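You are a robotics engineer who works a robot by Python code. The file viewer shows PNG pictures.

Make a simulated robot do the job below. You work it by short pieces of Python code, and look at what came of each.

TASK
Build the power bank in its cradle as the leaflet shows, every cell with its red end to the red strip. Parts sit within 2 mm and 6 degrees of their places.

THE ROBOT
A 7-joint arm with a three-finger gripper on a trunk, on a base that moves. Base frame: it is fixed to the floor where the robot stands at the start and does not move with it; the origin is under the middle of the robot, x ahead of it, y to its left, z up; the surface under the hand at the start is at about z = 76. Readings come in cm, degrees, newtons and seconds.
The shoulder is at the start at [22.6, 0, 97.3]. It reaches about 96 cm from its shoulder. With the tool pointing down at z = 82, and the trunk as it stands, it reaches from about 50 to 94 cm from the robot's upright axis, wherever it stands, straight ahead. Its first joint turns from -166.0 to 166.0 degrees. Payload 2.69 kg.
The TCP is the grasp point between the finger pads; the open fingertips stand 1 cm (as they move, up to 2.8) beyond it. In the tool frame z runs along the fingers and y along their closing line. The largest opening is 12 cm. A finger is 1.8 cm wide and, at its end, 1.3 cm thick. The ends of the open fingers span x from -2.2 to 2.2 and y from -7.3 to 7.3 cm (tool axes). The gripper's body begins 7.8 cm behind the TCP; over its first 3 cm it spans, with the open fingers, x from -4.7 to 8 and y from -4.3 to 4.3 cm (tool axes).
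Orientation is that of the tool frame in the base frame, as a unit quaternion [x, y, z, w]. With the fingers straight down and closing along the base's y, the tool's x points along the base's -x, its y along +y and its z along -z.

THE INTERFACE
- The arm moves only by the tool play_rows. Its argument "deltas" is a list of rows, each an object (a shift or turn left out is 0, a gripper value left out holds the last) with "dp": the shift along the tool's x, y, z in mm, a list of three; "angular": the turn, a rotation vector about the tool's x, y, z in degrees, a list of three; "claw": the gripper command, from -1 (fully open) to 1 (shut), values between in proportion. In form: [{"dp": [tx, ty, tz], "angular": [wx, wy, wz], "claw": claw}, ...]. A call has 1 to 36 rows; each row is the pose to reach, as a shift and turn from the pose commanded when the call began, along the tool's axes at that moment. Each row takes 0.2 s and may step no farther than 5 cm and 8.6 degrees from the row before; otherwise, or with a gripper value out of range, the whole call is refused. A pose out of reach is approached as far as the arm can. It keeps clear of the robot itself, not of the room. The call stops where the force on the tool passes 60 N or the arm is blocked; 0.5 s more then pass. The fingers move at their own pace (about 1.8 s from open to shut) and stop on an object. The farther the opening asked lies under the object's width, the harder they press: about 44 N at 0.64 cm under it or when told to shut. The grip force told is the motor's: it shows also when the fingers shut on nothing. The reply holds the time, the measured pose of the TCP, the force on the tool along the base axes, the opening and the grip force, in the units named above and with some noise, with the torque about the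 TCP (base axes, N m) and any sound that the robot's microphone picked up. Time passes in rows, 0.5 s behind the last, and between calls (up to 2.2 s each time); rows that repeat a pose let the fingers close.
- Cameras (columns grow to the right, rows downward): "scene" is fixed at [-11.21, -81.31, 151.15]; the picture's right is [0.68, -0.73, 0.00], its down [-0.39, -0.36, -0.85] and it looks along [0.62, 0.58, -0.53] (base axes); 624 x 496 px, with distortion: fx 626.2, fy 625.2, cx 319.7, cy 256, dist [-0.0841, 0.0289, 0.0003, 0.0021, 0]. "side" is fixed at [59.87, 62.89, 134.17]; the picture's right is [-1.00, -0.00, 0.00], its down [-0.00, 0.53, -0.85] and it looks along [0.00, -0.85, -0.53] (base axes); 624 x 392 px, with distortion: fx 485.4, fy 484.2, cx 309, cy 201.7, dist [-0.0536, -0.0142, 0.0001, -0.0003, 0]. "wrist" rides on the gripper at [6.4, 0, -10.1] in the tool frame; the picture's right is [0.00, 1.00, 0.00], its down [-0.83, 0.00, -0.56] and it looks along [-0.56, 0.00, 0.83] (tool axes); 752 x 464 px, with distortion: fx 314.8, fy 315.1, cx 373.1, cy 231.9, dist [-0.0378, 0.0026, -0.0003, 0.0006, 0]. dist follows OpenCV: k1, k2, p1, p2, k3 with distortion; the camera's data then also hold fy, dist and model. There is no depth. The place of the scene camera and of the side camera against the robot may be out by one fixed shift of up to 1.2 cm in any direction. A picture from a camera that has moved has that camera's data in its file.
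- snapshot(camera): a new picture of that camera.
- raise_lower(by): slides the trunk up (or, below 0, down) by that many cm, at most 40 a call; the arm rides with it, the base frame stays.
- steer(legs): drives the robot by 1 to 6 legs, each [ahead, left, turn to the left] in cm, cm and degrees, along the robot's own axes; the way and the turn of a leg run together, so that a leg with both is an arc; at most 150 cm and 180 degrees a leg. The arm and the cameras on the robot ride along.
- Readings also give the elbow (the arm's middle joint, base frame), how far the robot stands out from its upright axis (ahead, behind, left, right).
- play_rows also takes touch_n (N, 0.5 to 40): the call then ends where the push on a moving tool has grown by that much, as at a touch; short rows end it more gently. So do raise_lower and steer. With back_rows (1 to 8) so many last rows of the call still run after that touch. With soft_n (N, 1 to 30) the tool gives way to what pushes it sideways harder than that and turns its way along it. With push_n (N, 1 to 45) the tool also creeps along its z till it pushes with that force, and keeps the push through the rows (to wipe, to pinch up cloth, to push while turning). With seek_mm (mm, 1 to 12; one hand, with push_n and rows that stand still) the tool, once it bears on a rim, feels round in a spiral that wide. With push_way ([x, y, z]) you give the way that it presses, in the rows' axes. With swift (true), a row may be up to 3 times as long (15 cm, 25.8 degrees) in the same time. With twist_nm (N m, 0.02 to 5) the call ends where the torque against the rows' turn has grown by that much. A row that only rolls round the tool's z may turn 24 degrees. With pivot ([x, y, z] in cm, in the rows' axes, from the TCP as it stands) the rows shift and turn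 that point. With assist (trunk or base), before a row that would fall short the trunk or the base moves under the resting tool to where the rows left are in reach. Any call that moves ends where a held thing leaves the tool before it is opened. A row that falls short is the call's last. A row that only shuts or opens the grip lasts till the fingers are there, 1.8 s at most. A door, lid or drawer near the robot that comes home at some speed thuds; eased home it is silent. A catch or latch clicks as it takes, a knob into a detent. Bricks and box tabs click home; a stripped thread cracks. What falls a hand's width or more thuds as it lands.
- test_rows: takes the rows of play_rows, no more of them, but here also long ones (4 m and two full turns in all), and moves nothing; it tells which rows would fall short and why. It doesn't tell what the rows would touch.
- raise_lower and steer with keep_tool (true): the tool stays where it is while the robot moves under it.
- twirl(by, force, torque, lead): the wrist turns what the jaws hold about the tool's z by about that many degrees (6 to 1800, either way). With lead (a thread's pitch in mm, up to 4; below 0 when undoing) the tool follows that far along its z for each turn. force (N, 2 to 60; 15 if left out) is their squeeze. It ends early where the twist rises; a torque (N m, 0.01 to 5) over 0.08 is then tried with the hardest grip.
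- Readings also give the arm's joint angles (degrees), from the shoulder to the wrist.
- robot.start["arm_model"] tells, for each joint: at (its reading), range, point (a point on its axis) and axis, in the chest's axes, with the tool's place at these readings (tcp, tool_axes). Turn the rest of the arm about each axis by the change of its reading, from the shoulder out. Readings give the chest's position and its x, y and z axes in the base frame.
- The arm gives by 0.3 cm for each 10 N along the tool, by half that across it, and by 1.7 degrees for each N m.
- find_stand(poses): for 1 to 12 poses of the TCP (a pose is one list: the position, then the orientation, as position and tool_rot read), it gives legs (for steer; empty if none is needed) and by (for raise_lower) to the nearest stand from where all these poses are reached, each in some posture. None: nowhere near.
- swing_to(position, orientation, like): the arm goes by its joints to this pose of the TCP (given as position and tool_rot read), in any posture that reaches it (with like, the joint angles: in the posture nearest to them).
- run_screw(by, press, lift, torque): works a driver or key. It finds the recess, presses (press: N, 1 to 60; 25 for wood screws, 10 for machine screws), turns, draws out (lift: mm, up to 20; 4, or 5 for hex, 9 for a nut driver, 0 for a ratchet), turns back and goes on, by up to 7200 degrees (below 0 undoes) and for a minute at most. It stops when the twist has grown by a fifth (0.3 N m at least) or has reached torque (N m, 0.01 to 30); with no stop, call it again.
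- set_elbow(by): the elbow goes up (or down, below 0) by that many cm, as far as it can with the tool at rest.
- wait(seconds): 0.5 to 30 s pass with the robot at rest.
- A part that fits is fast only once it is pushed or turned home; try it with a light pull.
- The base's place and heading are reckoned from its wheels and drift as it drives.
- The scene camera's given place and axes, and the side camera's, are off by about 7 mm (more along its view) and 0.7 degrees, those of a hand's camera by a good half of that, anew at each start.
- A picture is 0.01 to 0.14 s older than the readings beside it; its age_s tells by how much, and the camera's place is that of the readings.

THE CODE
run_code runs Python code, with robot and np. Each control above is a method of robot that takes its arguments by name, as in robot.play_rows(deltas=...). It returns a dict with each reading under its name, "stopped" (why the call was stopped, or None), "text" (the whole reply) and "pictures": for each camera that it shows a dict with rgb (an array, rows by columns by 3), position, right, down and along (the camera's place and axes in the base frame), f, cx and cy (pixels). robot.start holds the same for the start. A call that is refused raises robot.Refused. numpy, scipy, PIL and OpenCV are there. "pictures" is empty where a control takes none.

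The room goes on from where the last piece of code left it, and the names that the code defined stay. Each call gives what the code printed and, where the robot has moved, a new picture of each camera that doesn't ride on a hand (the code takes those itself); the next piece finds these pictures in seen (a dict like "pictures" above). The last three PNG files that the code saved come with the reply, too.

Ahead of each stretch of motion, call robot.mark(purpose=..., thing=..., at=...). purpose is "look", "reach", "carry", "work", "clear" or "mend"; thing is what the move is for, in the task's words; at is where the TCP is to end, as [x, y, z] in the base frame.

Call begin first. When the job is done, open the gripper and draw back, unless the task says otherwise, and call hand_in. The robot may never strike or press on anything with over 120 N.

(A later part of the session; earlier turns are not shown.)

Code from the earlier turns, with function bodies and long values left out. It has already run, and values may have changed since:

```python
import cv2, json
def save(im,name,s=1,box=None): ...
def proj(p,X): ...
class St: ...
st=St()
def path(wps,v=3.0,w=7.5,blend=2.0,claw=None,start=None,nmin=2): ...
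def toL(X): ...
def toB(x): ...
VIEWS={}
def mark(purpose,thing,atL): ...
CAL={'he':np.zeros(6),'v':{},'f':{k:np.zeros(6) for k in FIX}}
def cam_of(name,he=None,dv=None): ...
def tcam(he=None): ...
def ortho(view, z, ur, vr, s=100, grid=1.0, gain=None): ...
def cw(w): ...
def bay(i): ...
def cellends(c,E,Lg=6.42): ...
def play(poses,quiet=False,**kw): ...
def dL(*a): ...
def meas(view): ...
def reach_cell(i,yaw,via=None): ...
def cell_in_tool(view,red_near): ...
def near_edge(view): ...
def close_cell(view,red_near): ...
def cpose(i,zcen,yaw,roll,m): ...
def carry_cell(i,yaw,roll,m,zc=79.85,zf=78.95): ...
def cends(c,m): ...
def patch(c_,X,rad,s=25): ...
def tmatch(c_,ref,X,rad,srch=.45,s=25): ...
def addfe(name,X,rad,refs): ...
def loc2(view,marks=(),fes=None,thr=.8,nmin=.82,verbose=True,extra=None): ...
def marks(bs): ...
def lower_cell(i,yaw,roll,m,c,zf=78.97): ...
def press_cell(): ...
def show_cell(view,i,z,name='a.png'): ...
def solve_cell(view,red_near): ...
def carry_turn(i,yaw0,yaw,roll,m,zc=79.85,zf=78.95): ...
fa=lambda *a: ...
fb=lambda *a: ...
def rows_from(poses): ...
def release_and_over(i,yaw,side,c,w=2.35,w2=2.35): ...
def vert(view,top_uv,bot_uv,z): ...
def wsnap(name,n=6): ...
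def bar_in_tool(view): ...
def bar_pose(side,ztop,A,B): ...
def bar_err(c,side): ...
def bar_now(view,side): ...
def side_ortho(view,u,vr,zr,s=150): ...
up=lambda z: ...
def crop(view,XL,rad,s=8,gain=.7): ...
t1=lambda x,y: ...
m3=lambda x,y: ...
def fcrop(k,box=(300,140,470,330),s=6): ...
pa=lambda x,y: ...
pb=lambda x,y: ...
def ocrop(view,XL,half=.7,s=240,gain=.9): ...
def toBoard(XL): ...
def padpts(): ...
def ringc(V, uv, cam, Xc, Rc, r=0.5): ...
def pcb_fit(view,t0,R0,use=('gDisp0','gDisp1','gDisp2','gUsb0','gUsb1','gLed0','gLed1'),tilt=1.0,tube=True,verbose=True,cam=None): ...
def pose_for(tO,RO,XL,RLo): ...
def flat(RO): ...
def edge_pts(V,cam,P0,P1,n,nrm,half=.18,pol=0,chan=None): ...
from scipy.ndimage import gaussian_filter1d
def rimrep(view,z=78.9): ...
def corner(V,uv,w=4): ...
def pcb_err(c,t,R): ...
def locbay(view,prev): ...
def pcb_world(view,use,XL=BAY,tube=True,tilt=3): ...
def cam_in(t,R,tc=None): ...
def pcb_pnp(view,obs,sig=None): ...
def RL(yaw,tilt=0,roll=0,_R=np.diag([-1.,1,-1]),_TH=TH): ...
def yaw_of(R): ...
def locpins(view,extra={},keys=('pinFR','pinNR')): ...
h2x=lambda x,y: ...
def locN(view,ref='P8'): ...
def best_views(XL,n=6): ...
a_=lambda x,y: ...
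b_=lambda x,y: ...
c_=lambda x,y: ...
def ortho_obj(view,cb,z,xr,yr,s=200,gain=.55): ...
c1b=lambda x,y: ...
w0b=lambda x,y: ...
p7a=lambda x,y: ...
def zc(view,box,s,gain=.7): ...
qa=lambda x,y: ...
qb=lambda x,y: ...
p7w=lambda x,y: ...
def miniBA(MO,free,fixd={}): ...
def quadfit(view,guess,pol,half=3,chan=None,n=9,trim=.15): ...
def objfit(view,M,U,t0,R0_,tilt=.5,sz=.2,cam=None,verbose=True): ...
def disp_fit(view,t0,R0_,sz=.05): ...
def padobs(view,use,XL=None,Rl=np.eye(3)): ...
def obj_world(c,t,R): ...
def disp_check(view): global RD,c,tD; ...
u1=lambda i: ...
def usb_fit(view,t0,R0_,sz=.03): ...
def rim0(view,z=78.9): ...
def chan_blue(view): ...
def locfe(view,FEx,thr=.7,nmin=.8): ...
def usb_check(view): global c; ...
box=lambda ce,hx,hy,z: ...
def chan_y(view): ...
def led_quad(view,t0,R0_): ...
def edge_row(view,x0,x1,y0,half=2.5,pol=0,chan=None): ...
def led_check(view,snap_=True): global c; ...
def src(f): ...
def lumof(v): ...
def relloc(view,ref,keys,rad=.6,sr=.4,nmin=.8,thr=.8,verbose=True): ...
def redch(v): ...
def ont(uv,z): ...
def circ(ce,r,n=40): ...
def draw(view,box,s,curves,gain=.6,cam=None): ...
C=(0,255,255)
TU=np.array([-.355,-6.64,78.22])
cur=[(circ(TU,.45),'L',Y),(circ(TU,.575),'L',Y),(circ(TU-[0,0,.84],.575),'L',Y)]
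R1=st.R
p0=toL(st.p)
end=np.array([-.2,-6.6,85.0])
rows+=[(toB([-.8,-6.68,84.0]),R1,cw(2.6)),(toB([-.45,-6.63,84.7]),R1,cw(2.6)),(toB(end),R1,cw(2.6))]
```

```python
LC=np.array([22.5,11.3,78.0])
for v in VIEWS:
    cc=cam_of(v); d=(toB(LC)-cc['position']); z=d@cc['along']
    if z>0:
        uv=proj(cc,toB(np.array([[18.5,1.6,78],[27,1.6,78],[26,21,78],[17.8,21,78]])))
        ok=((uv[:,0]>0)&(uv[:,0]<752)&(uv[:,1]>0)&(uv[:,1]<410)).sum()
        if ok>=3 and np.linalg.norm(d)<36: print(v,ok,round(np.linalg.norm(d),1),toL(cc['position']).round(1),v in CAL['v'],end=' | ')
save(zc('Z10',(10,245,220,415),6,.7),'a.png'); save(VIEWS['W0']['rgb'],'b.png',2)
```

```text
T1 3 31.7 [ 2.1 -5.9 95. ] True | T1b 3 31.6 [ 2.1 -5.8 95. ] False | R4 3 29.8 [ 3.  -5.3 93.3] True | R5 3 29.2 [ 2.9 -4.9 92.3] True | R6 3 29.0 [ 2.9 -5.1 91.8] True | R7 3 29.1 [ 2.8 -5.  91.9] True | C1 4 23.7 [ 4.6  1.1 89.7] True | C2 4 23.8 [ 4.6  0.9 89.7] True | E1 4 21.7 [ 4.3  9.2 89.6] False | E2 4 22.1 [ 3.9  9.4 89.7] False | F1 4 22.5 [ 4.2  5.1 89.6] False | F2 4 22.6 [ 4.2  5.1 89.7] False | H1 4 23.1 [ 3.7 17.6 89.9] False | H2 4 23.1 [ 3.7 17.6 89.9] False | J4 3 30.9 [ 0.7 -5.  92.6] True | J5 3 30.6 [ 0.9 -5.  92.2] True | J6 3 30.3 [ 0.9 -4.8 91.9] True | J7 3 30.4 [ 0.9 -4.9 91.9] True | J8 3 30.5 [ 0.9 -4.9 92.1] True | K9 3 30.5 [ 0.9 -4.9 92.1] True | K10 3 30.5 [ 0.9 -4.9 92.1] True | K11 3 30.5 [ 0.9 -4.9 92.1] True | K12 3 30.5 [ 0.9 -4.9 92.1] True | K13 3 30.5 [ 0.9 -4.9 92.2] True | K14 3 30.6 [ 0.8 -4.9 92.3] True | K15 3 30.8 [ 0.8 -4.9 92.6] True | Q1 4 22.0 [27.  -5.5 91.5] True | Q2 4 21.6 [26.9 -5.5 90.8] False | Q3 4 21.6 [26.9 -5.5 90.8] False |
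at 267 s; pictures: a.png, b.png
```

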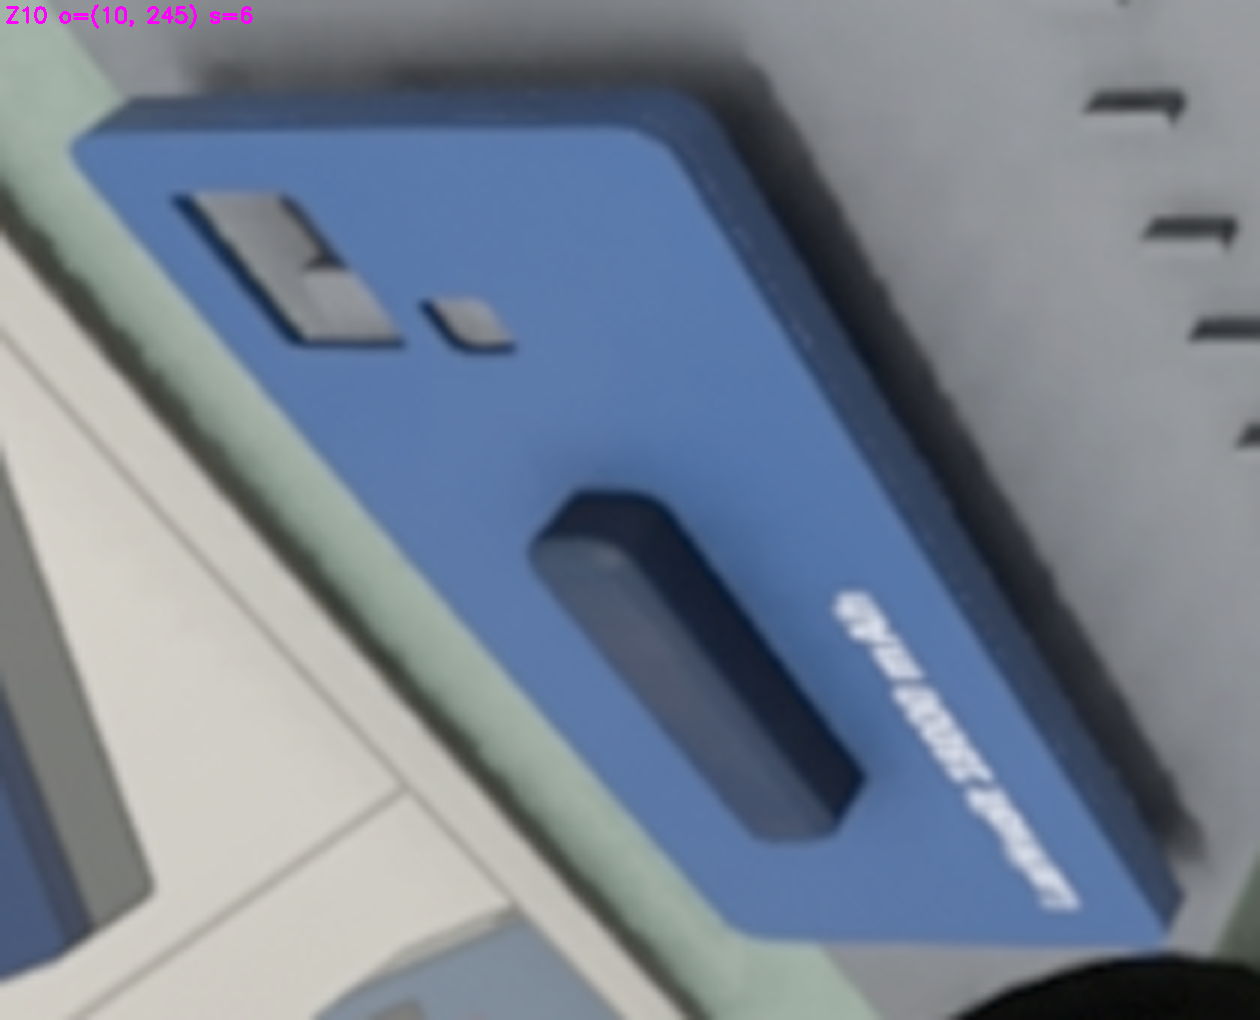

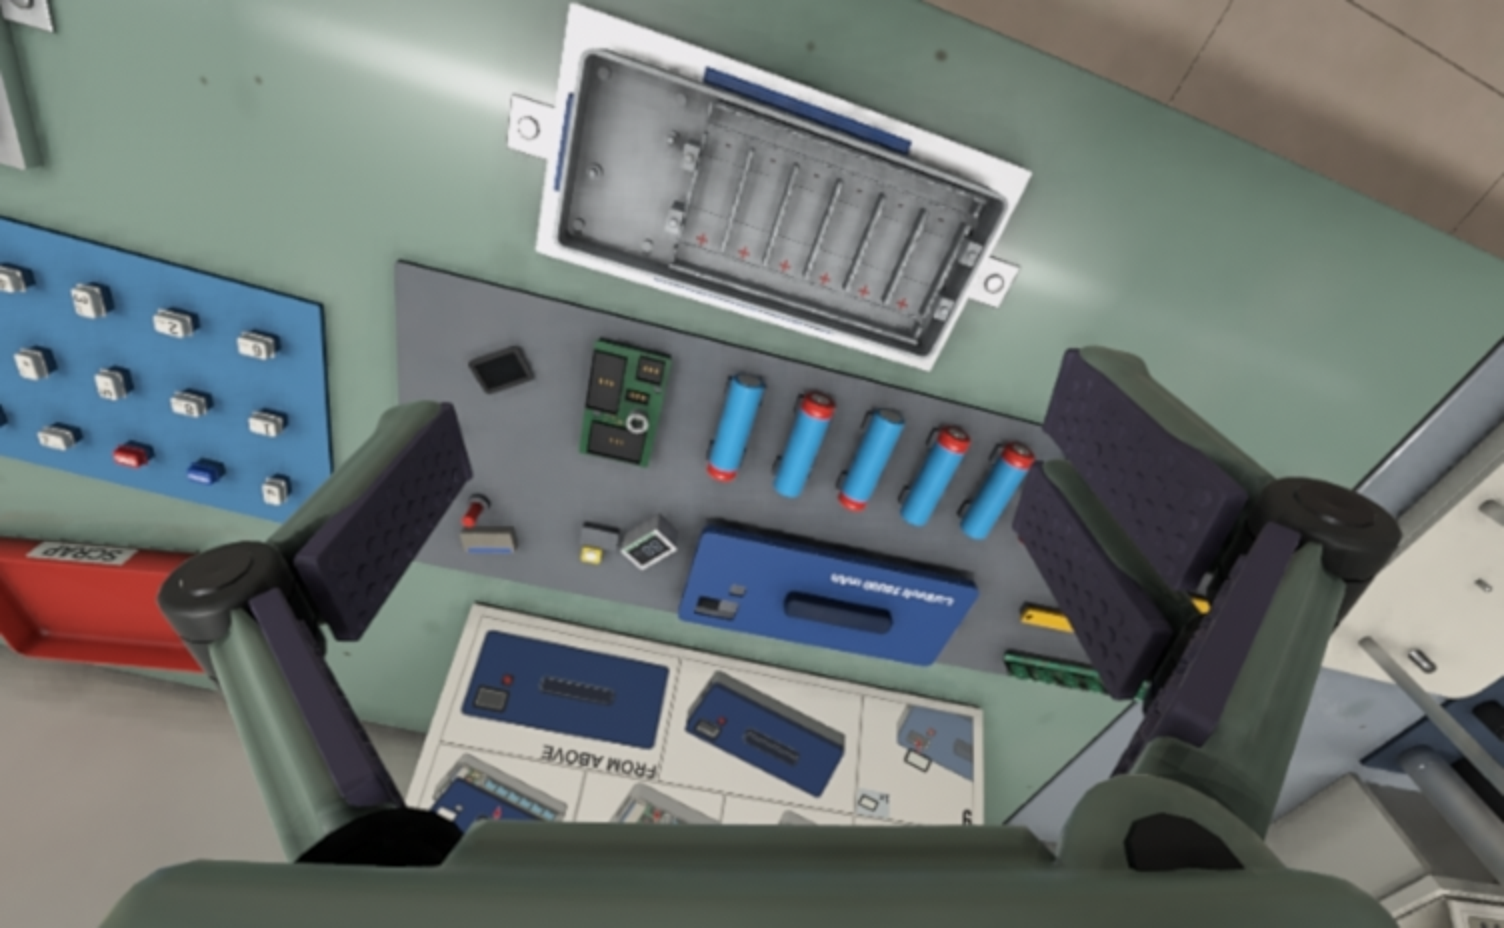

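```python
ims=[]
for v in ['Z10','W0']:
    ims.append(ortho(v,77.95,(16.5,28.5),(0,22.5),55,gain=.7))
save(np.vstack(ims),'a.png')
ims=[]
for v in ['Q1','C1']:
    ims.append(ortho(v,77.95,(16.5,28.5),(0,22.5),55,gain=.7))
save(np.vstack(ims),'b.png')
```

```text
at 267 s; pictures: a.png, b.png
```

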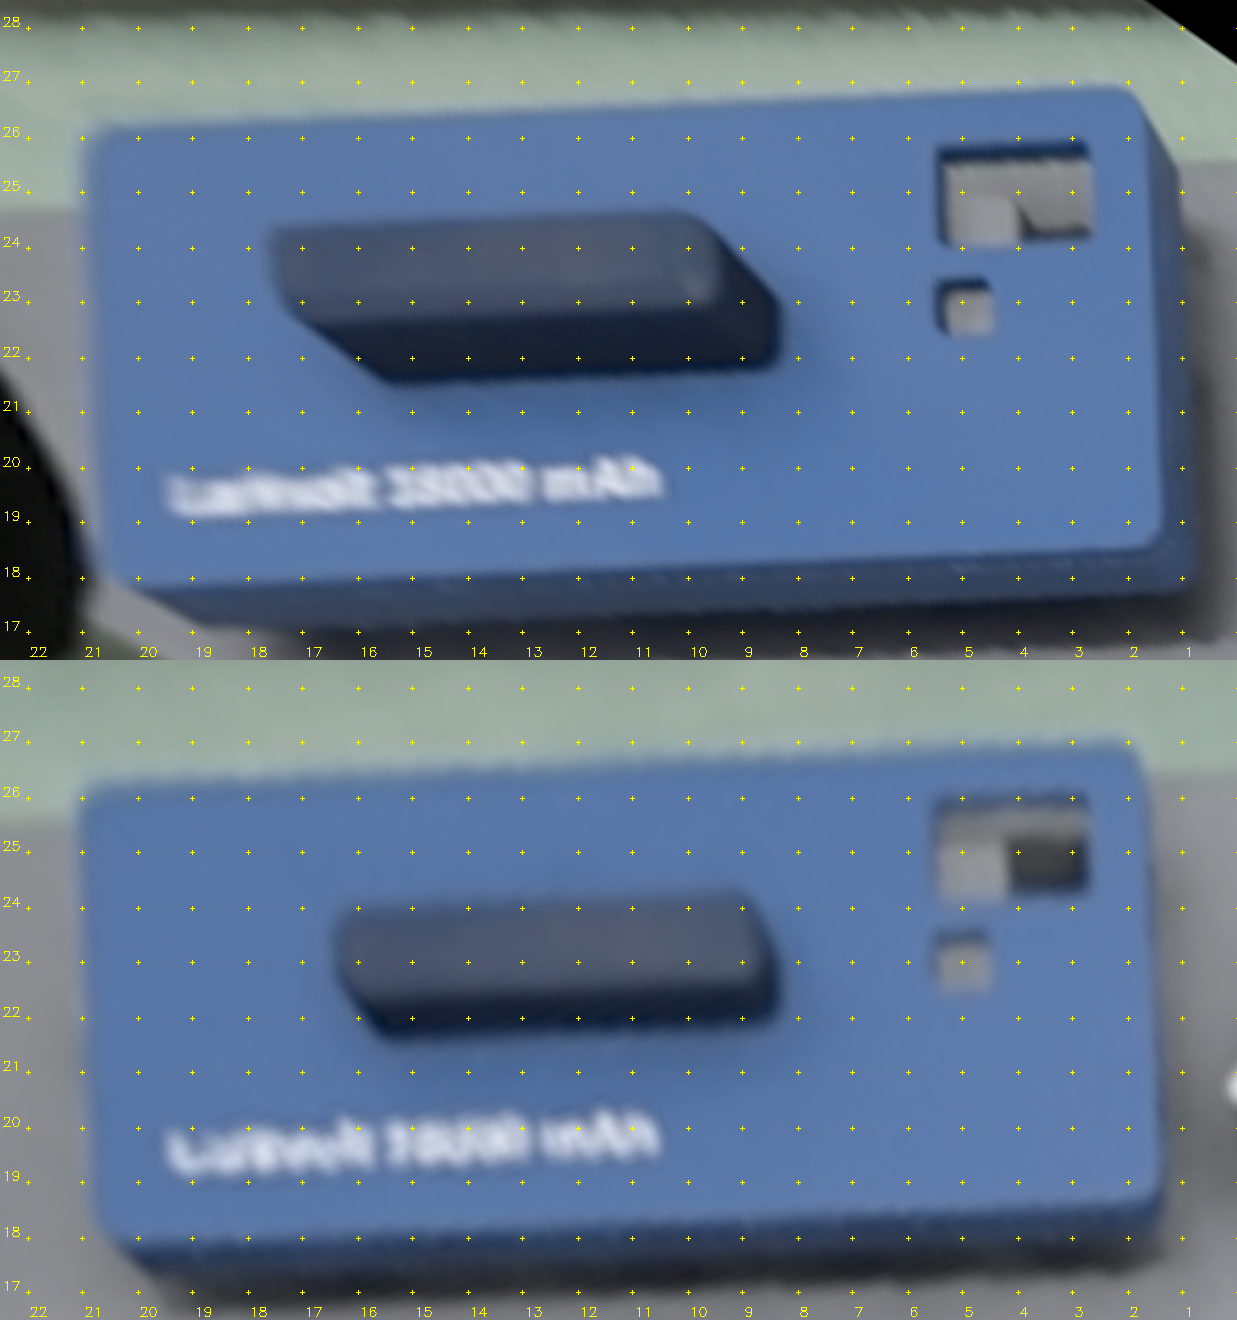

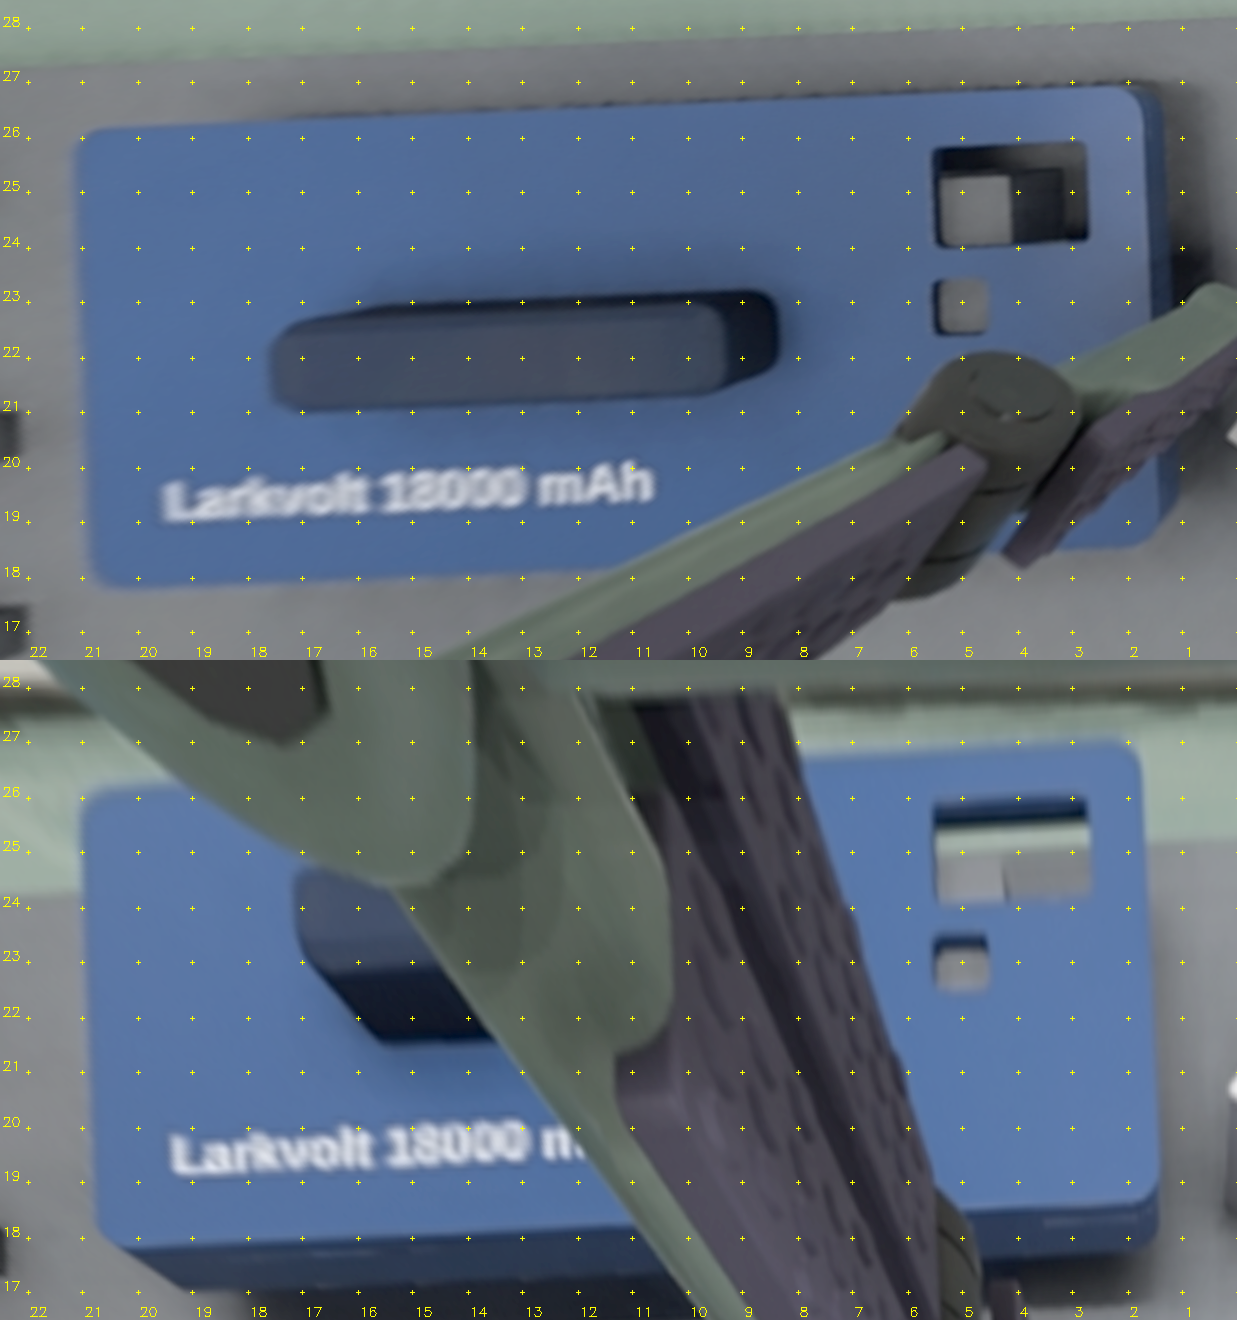

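```python
ims=[ortho(v,77.95,(21.5,27.3),(1.0,6.8),105,grid=.5,gain=.7) for v in ['Q1','C1','Z10','Y8']]
save(np.vstack([np.hstack(ims[:2]),np.hstack(ims[2:])]),'a.png')
save(zc('Z1',(300,345,430,415),9,.6),'b.png')
```

```text
at 267 s; pictures: a.png, b.png
```

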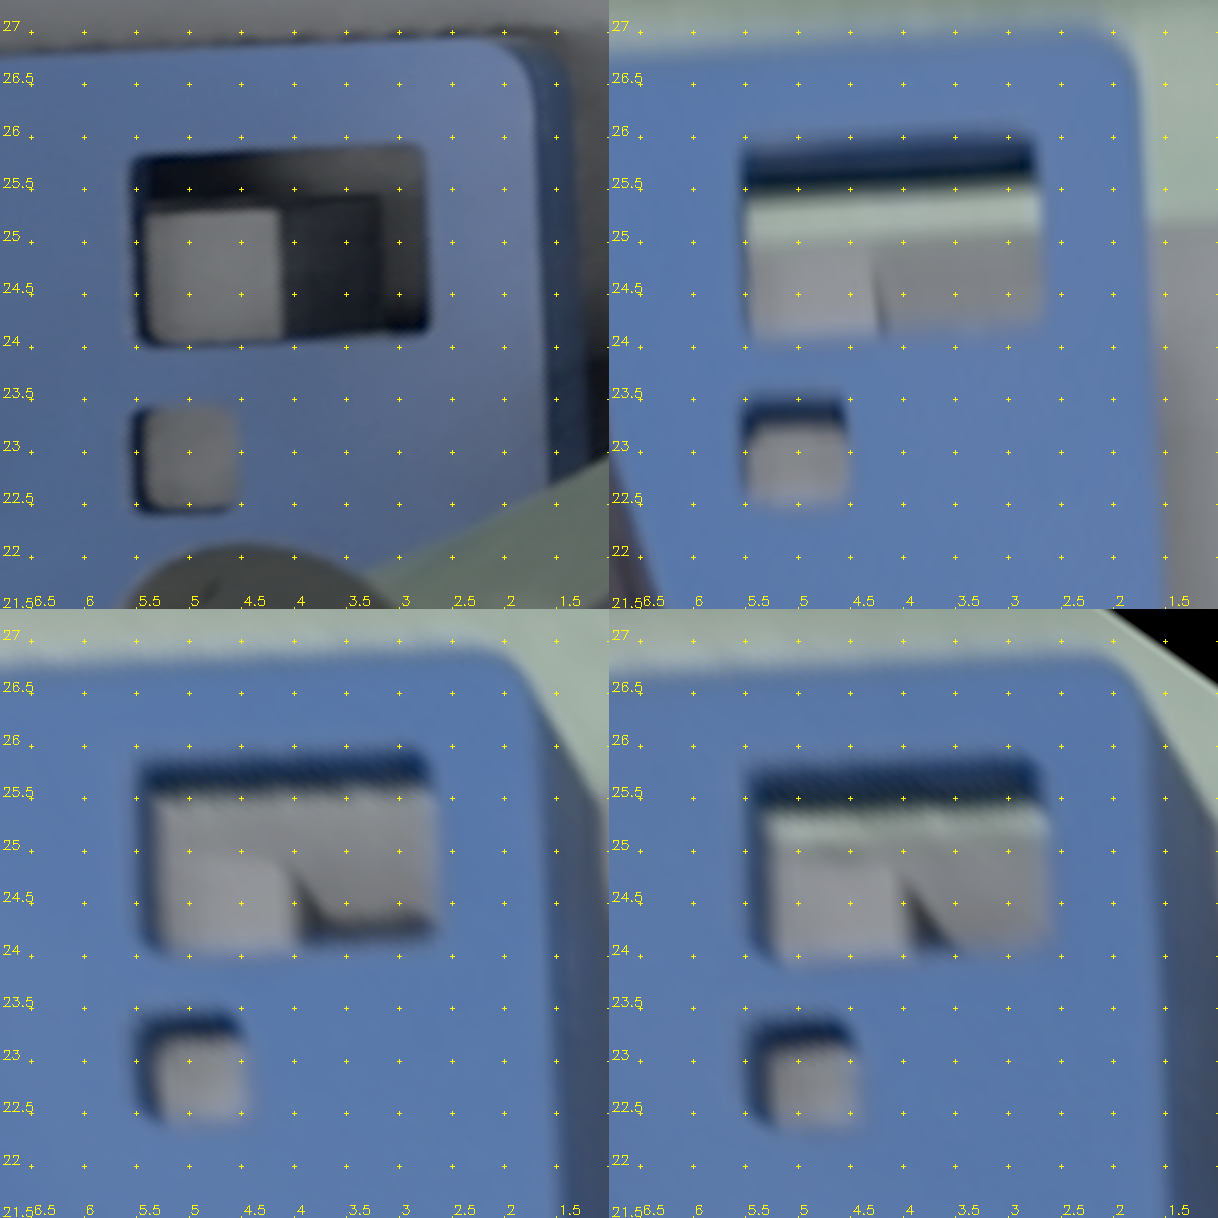

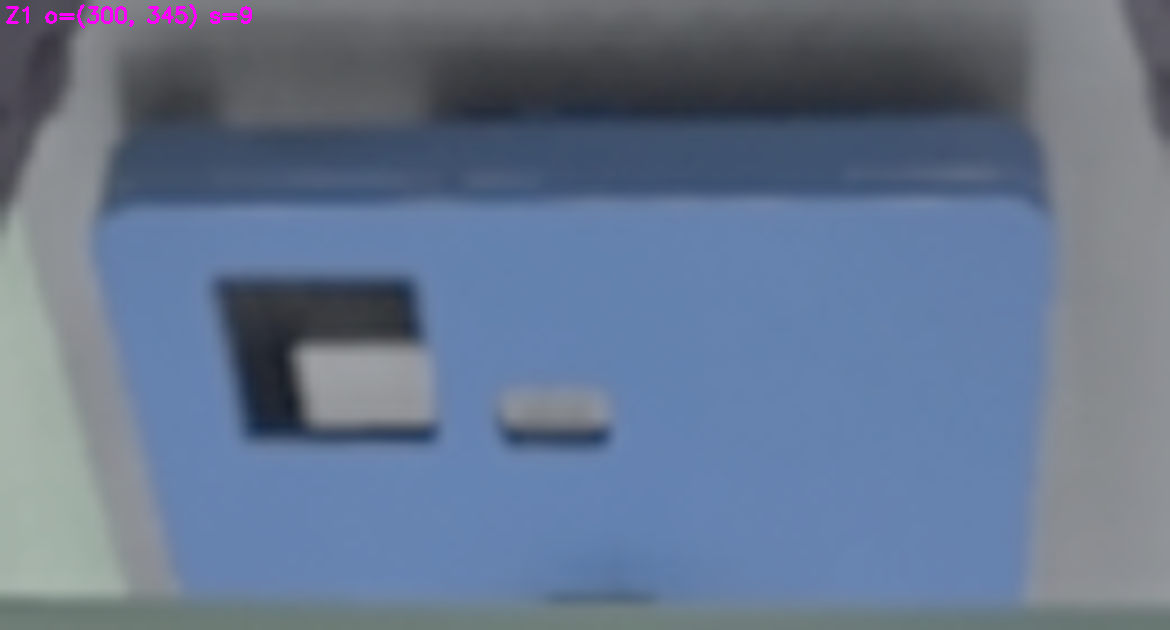

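```python
def Rz2(a): a=np.radians(a); return np.array([[np.cos(a),-np.sin(a),0],[np.sin(a),np.cos(a),0],[0,0,1]])
def edge_off(view,t,R,P0,P1,nrm,half=.22,pol=0,chan=None,cam=None,n=15,tool=False):
    """offset (cm, along nrm in the object's frame) of the strongest step near the object-frame line P0-P1"""
    cc=(tcam() if tool else cam_of(view)) if cam is None else cam; g=lumof(view) if chan is None else chan.astype(np.float32)
    ts=np.linspace(-half,half,61); S=np.linspace(0,1,n)[:,None]; Pm=np.array(P0)*(1-S)+np.array(P1)*S
    Xo=Pm[:,None,:]+ts[None,:,None]*np.array(nrm,float); Xw=t+Xo@R.T
    uv=proj(cc,Xw if tool else toB(Xw)).astype(np.float32); pr=cv2.remap(g,uv[...,0].copy(),uv[...,1].copy(),cv2.INTER_CUBIC).mean(0)
    gr=np.gradient(gaussian_filter1d(pr,2)); gr=np.abs(gr) if pol==0 else gr*pol; i=int(np.argmax(gr[3:-3]))+3; sl=slice(max(i-9,0),i+10); w=np.clip(gr[sl]-gr[i]*.55,0,None)
    return float((ts[sl]*w).sum()/(w.sum()+1e-9)),float(gr[i])
def bluech(v): im=VIEWS[v]['rgb'].astype(np.float32); return im[...,2]-im[...,0]
def bch(v): return VIEWS[v]['rgb'].astype(np.float32)[...,2]
tl=np.array([22.35,11.3,77.95]); Rl=Rz2(2.45)
E={'far-':((4.2,-8,0),(4.2,-5,0),(1,0,0),'b'),'far+':((4.2,5.5,0),(4.2,8.5,0),(1,0,0),'b'),'near+':((-4.2,5.5,0),(-4.2,8.5,0),(-1,0,0),'b'),'near-':((-4.2,-8.5,0),(-4.2,-7.7,0),(-1,0,0),'b'),
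'end-':((.5,-9.65,0),(3.4,-9.65,0),(0,-1,0),'l'),'end+':((-3,9.65,0),(3,9.65,0),(0,1,0),'b'),
'wF':((3.2,-8.2,0),(3.2,-6.3,0),(1,0,0),'B'),'wN':((1.4,-8.4,0),(1.4,-7.4,0),(-1,0,0),'B'),'wR':((1.7,-8.65,0),(2.9,-8.65,0),(0,-1,0),'B'),'wL':((1.7,-5.85,0),(2.9,-5.85,0),(0,1,0),'B'),
'hF':((.8,-6.55,0),(.8,-6.05,0),(1,0,0),'b'),'hN':((-.2,-6.55,0),(-.2,-6.05,0),(-1,0,0),'b'),'hR':((.05,-6.8,0),(.55,-6.8,0),(0,-1,0),'b'),'hL':((.05,-5.8,0),(.55,-5.8,0),(0,1,0),'B')}
for v in['Q1','C1','Z10']:
    out=[]
    for k,(a,b,nr,ch) in E.items():
        o,g_=edge_off(v,tl,Rl,a,b,nr,chan={'b':bluech,'l':lumof,'B':bch}[ch](v)); out.append(f"{k} {np.array(a)@np.abs(nr)+o*np.sum(nr):.3f}")
    print(v,' | '.join(out))
```

```text
Q1 far- 4.216 | far+ 4.227 | near+ -4.203 | near- -4.206 | end- -9.732 | end+ 9.718 | wF 3.231 | wN 1.398 | wR -8.687 | wL -5.857 | hF 0.828 | hN -0.196 | hR -6.781 | hL -5.763
C1 far- 4.275 | far+ 4.116 | near+ -4.137 | near- -4.102 | end- -9.727 | end+ 9.623 | wF 3.328 | wN 1.481 | wR -8.788 | wL -5.825 | hF 0.878 | hN -0.120 | hR -6.800 | hL -5.748
Z10 far- 4.216 | far+ 4.213 | near+ -4.151 | near- -4.197 | end- -9.772 | end+ 9.661 | wF 3.258 | wN 1.434 | wR -8.640 | wL -5.902 | hF 0.800 | hN -0.178 | hR -6.879 | hL -5.788
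at 267 s; pictures: none, as the robot has not moved
```

```python
ims=[ortho(v,78.9,(-5.5,4.5),(-11,10.5),58,grid=1,gain=.8) for v in ['Z10','Z4']]
save(np.vstack(ims),'a.png')
tt=np.array([-.57,-.33,78.9]); I3=np.eye(3)
def ridge_off(view,t,R,P0,P1,nrm,half=.3,n=15):
    cc=cam_of(view); g=lumof(view); ts=np.linspace(-half,half,61); S=np.linspace(0,1,n)[:,None]; Pm=np.array(P0)*(1-S)+np.array(P1)*S
    Xw=t+(Pm[:,None,:]+ts[None,:,None]*np.array(nrm,float))@R.T; uv=proj(cc,toB(Xw)).astype(np.float32); pr=cv2.remap(g,uv[...,0].copy(),uv[...,1].copy(),cv2.INTER_CUBIC).mean(0)
    gr=np.gradient(gaussian_filter1d(pr,1.5)); a=ts[np.argmax(gr)]; b=ts[np.argmin(gr)]; return a,b
ER={'far-':((4.1,-9,0),(4.1,-7,0),(1,0,0)),'near-':((-4.1,-9,0),(-4.1,-7,0),(-1,0,0)),'end-':((-3,-9.6,0),(3,-9.6,0),(0,-1,0)),'end+':((-.6,9.6,0),(.6,9.6,0),(0,1,0)),'far+':((4.1,7.3,0),(4.1,8.8,0),(1,0,0)),'near+':((-4.1,7.3,0),(-4.1,8.8,0),(-1,0,0))}
for v in['Z10','Z4','Y8','Z7','Y4']:
    print(v,' | '.join(f"{k} {np.array(a)@np.abs(nr)+o[0]*np.sum(nr):.2f},{np.array(a)@np.abs(nr)+o[1]*np.sum(nr):.2f}" for k,(a,b,nr) in ER.items() for o in[ridge_off(v,tt,I3,a,b,nr)]))
```

```text
Z10 far- 3.92,3.80 | near- -4.01,-4.20 | end- -9.52,-9.73 | end+ 9.33,9.49 | far+ 3.95,4.17 | near+ -3.94,-4.15
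Z4 far- 3.90,3.80 | near- -4.03,-4.22 | end- -9.53,-9.74 | end+ 9.33,9.53 | far+ 3.96,4.17 | near+ -4.24,-3.95
Y8 far- 3.90,4.23 | near- -4.04,-3.82 | end- -9.53,-9.73 | end+ 9.33,9.51 | far+ 3.92,4.14 | near+ -3.97,-4.17
Z7 far- 3.90,4.22 | near- -4.03,-4.22 | end- -9.52,-9.73 | end+ 9.33,9.49 | far+ 3.95,4.17 | near+ -3.94,-4.15
Y4 far- 3.92,3.81 | near- -4.01,-4.19 | end- -9.52,-9.72 | end+ 9.33,9.47 | far+ 4.16,3.84 | near+ -3.96,-4.16
at 267 s; pictures: a.png
```

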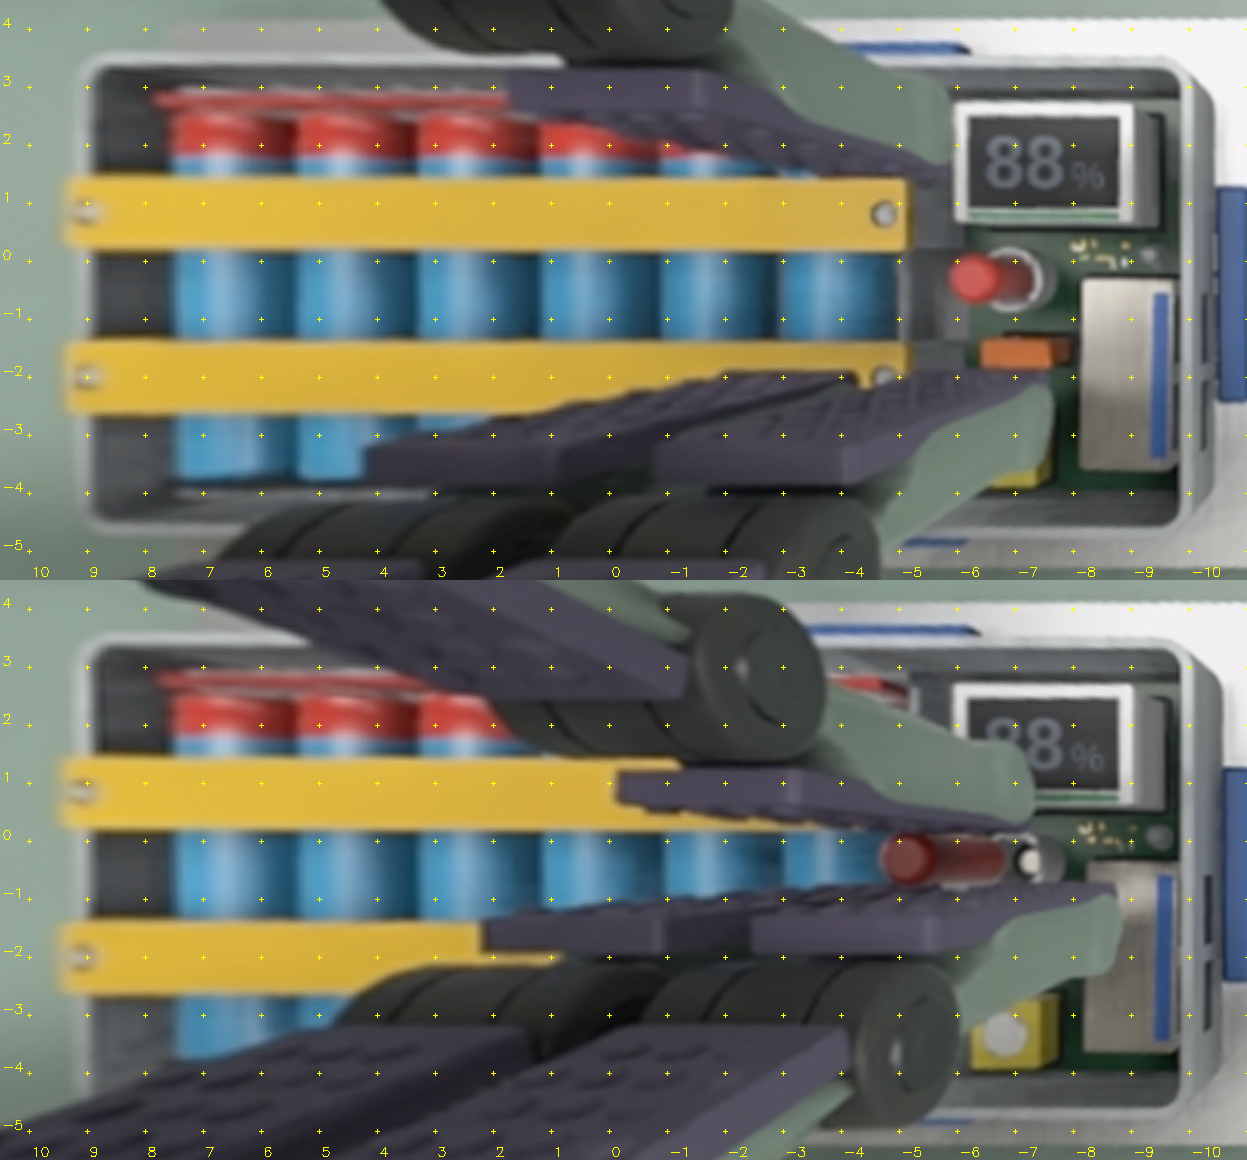

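```python
good=[v for v in CAL['v'] if v in VIEWS and np.abs(CAL['v'][v]).sum()>0]
print([(v,toL(cam_of(v)['position']).round(0).astype(int).tolist()) for v in good])
```

```text
[('T1', [2, -6, 95]), ('W0', [-7, -4, 109]), ('R1', [9, 26, 94]), ('R2', [9, 26, 91]), ('R4', [3, -5, 93]), ('R5', [3, -5, 92]), ('R6', [3, -5, 92]), ('R7', [3, -5, 92]), ('B1', [12, 26, 92]), ('B1b', [12, 26, 92]), ('B2', [12, 26, 91]), ('B4', [-4, -5, 93]), ('B5', [-4, -5, 92]), ('B6', [-4, -5, 92]), ('B7', [-4, -5, 92]), ('M1', [-8, 2, 92]), ('M2', [-9, 2, 90]), ('M3', [-6, 2, 90]), ('C1', [5, 1, 90]), ('C2', [5, 1, 90]), ('C3', [-7, 1, 92]), ('C4', [-7, 0, 91]), ('C5', [-7, 0, 91]), ('C6', [-7, 0, 91]), ('C7', [-7, -2, 92]), ('E3', [-8, 2, 92]), ('E4', [-7, 2, 91]), ('E5', [-7, 0, 93]), ('E6', [-7, 0, 92]), ('F3', [6, 4, 92]), ('F4', [6, 4, 91]), ('F4b', [6, 4, 91]), ('F5', [6, 3, 93]), ('F6', [6, 3, 92]), ('G3', [-8, 6, 92]), ('G4', [-7, 6, 91]), ('G5', [-7, 5, 93]), ('G6', [-7, 5, 92]), ('H3', [6, 3, 92]), ('H4', [6, 3, 91]), ('H5', [6, 6, 93]), ('H6', [6, 6, 92]), ('I3', [6, 5, 93]), ('I4', [6, 5, 92]), ('I5', [6, 5, 93]), ('I6', [6, 5, 92]), ('J1', [16, 26, 91]), ('J2', [16, 26, 90]), ('J3', [16, 26, 90]), ('J4', [1, -5, 93]), ('J5', [1, -5, 92]), ('J6', [1, -5, 92]), ('J7', [1, -5, 92]), ('J8', [1, -5, 92]), ('K3', [-2, -5, 93]), ('K5', [-2, -5, 92]), ('K6', [-2, -5, 92]), ('K7', [-2, -5, 93]), ('K8', [-2, -5, 92]), ('K9', [1, -5, 92]), ('K10', [1, -5, 92]), ('K11', [1, -5, 92]), ('K12', [1, -5, 92]), ('K13', [1, -5, 92]), ('K14', [1, -5, 92]), ('K15', [1, -5, 93]), ('K16', [-2, -5, 92]), ('K17', [-2, -5, 92]), ('K18', [-2, -5, 93]), ('P1', [13, -11, 91]), ('P2', [13, -11, 90]), ('P4', [0, -14, 93]), ('P5', [0, -14, 92]), ('P6', [0, -14, 92]), ('P8', [6, -4, 92]), ('P9', [6, -4, 91]),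 ('P10', [6, -4, 91]), ('P11', [6, -4, 91]), ('P7', [2, -1, 92]), ('Q1', [27, -6, 91]), ('Q4', [2, -15, 93]), ('Q5', [2, -14, 92]), ('Q6', [2, -15, 92]), ('Q7', [2, -14, 92]), ('Q8', [2, -14, 92]), ('U1', [27, -18, 92]), ('U4', [-9, -9, 93]), ('U5', [-9, -9, 92]), ('U6', [-9, -9, 92]), ('U7', [-9, -9, 92]), ('U8', [-9, -9, 92]), ('U9', [-9, -9, 91]), ('X1', [17, -5, 91]), ('X4', [-3, -13, 93]), ('X5', [-3, -13, 92]), ('X6', [-3, -13, 92]), ('X7', [-3, -13, 92]), ('X8', [-3, -13, 92]), ('X9', [-3, -14, 92]), ('X10', [-3, -14, 91]), ('Y1', [18, -23, 91]), ('Y2', [17, -23, 90]), ('Y4', [-2, -14, 93]), ('Y5', [-2, -14, 92]), ('Y6', [-2, -14, 91]), ('Y7', [-2, -14, 91]), ('Y8', [-2, -14, 95]), ('Z1', [22, -20, 92]), ('Z2', [22, -20, 91]), ('Z4', [0, -14, 94]), ('Z5', [0, -14, 93]), ('Z6', [0, -14, 92]), ('Z7', [0, -14, 93]), ('Z8', [-1, -14, 93]), ('Z9', [-1, -14, 92]), ('Z10', [0, -14, 95])]
at 267 s; pictures: none, as the robot has not moved
```

```python
vs=['I5','G5','H5','K18','R1','W0']
ims=[ortho(v,78.9,(-5.3,4.2),(7.5,10.5),65,grid=1,gain=.8) for v in vs]
ims2=[ortho(v,78.9,(-5.3,4.2),(-11.2,-8.2),65,grid=1,gain=.8) for v in ['U4','P8','Y1','Z10','P7','W0']]
save(np.vstack([np.hstack(ims),np.hstack(ims2)]),'a.png')
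for v in ['I5','G5','H5','K18','W0','U4','P8','Y1','Y2','P7','X4','Q4']:
    print(v,toL(cam_of(v)['position']).round(1),' | '.join(f"{k} {np.array(a)@np.abs(nr)+o[0]*np.sum(nr):.2f},{np.array(a)@np.abs(nr)+o[1]*np.sum(nr):.2f}" for k,(a,b,nr) in ER.items() for o in[ridge_off(v,tt,I3,a,b,nr)]))
```

```text
I5 [ 6.3  5.2 93. ] far- 3.97,4.17 | near- -3.97,-4.15 | end- -9.46,-9.66 | end+ 9.70,9.59 | far+ 3.97,4.18 | near+ -4.38,-4.09
G5 [-7.4  4.8 93.1] far- 3.95,4.17 | near- -3.99,-4.19 | end- -9.46,-9.66 | end+ 9.68,9.58 | far+ 4.11,4.36 | near+ -4.00,-4.19
H5 [ 6.2  6.  93.1] far- 3.97,4.18 | near- -3.95,-4.16 | end- -9.46,-9.70 | end+ 9.78,9.61 | far+ 3.97,4.18 | near+ -4.01,-4.36
K18 [-1.9 -4.9 92.8] far- 3.80,3.80 | near- -3.80,-3.80 | end- -9.30,-9.30 | end+ 9.42,9.63 | far+ 3.99,4.19 | near+ -4.03,-4.38
W0 [ -6.6  -3.5 108.6] far- 3.98,4.40 | near- -4.31,-4.18 | end- -9.52,-9.76 | end+ 9.44,9.86 | far+ 3.94,4.39 | near+ -4.02,-4.20
U4 [-8.8 -8.8 92.7] far- 3.96,4.17 | near- -4.01,-4.22 | end- -9.40,-9.68 | end+ 9.33,9.54 | far+ 3.91,4.13 | near+ -4.01,-4.22
P8 [ 6.3 -4.  91.7] far- 4.04,4.24 | near- -3.91,-4.13 | end- -9.68,-9.87 | end+ 9.30,9.30 | far+ 3.80,3.80 | near+ -3.95,-4.15
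Y1 [ 17.7 -22.7  91.2] far- 4.05,4.29 | near- -3.84,-4.08 | end- -9.59,-9.81 | end+ 9.45,9.90 | far+ 4.03,3.83 | near+ -4.02,-3.86
Y2 [ 17.4 -22.8  90. ] far- 4.04,4.28 | near- -3.84,-4.06 | end- -9.58,-9.81 | end+ 9.32,9.43 | far+ 3.95,4.07 | near+ -4.05,-3.91
P7 [ 2.5 -0.6 92. ] far- 4.02,4.13 | near- -3.95,-4.21 | end- -9.46,-9.90 | end+ 9.30,9.30 | far+ 3.80,3.80 | near+ -3.80,-3.80
X4 [ -3.3 -13.1  92.6] far- 3.93,4.21 | near- -3.99,-4.16 | end- -9.53,-9.74 | end+ 9.33,9.45 | far+ 4.15,3.80 | near+ -3.97,-4.17
Q4 [  1.7 -14.6  92.7] far- 4.13,4.26 | near- -3.97,-4.17 | end- -9.52,-9.74 | end+ 9.33,9.71 | far+ 3.94,4.17 | near+ -3.92,-4.18
at 267 s; pictures: a.png
```

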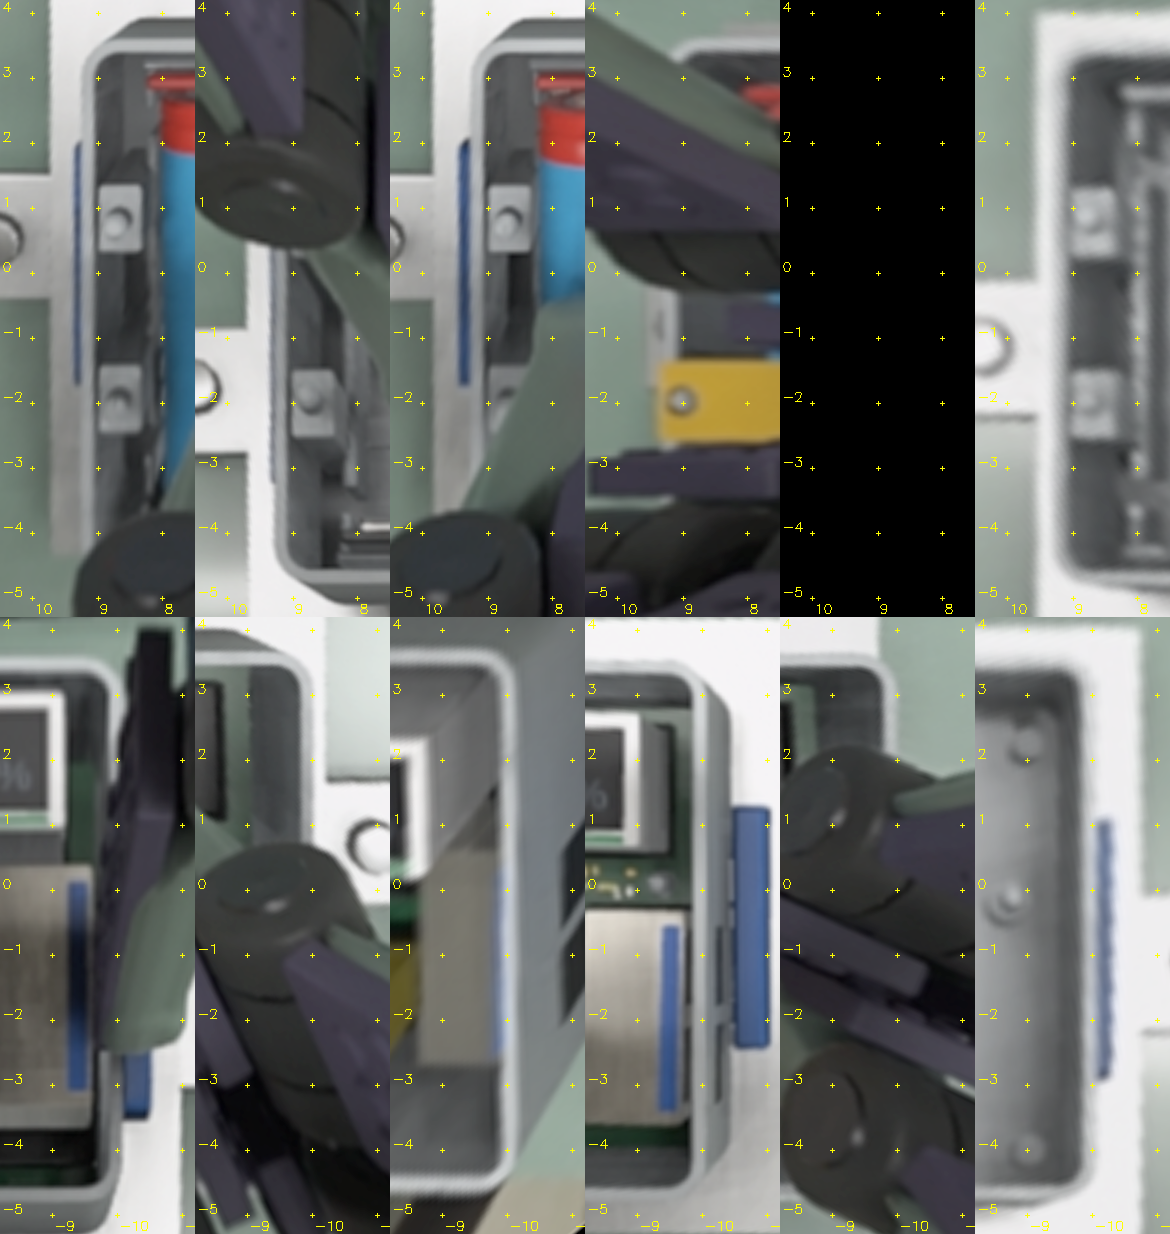

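```python
tl=np.array([22.36,11.29,77.97]); Rl=Rz2(2.45); Rg=RL(92.45)
gp=tl+Rl@np.array([0,-.5,0]); goal=toL(toB(gp)-Rg@np.array([-.08,-.03,0])); goal[2]=82.6; print(goal)
mark('reach','lid',goal)
p0=toL(st.p)
r=play(path([(toB([goal[0]-3,goal[1]-2.3,84.8]),RL(92.2)),(toB(goal+[0,0,.8]),Rg),(toB(goal),Rg)],v=2.6,blend=1.0,claw=cw(2.7)))
wsnap('A1'); save(VIEWS['A1']['rgb'],'b.png',2)
```

```text
[22.355 10.709 82.6  ]
t 270.4 pL [22.38 10.75 82.94] cmd [22.35 10.71 82.6 ] F [-1.1  0.2 -0.2] T [0.01 0.   0.  ] w 2.66 gf 0.0 j [-26.2, 99.1, 86.6, 82.3, 81.4, 94.8, 47.9]
at 270 s; pictures: scene, side, b.png
```

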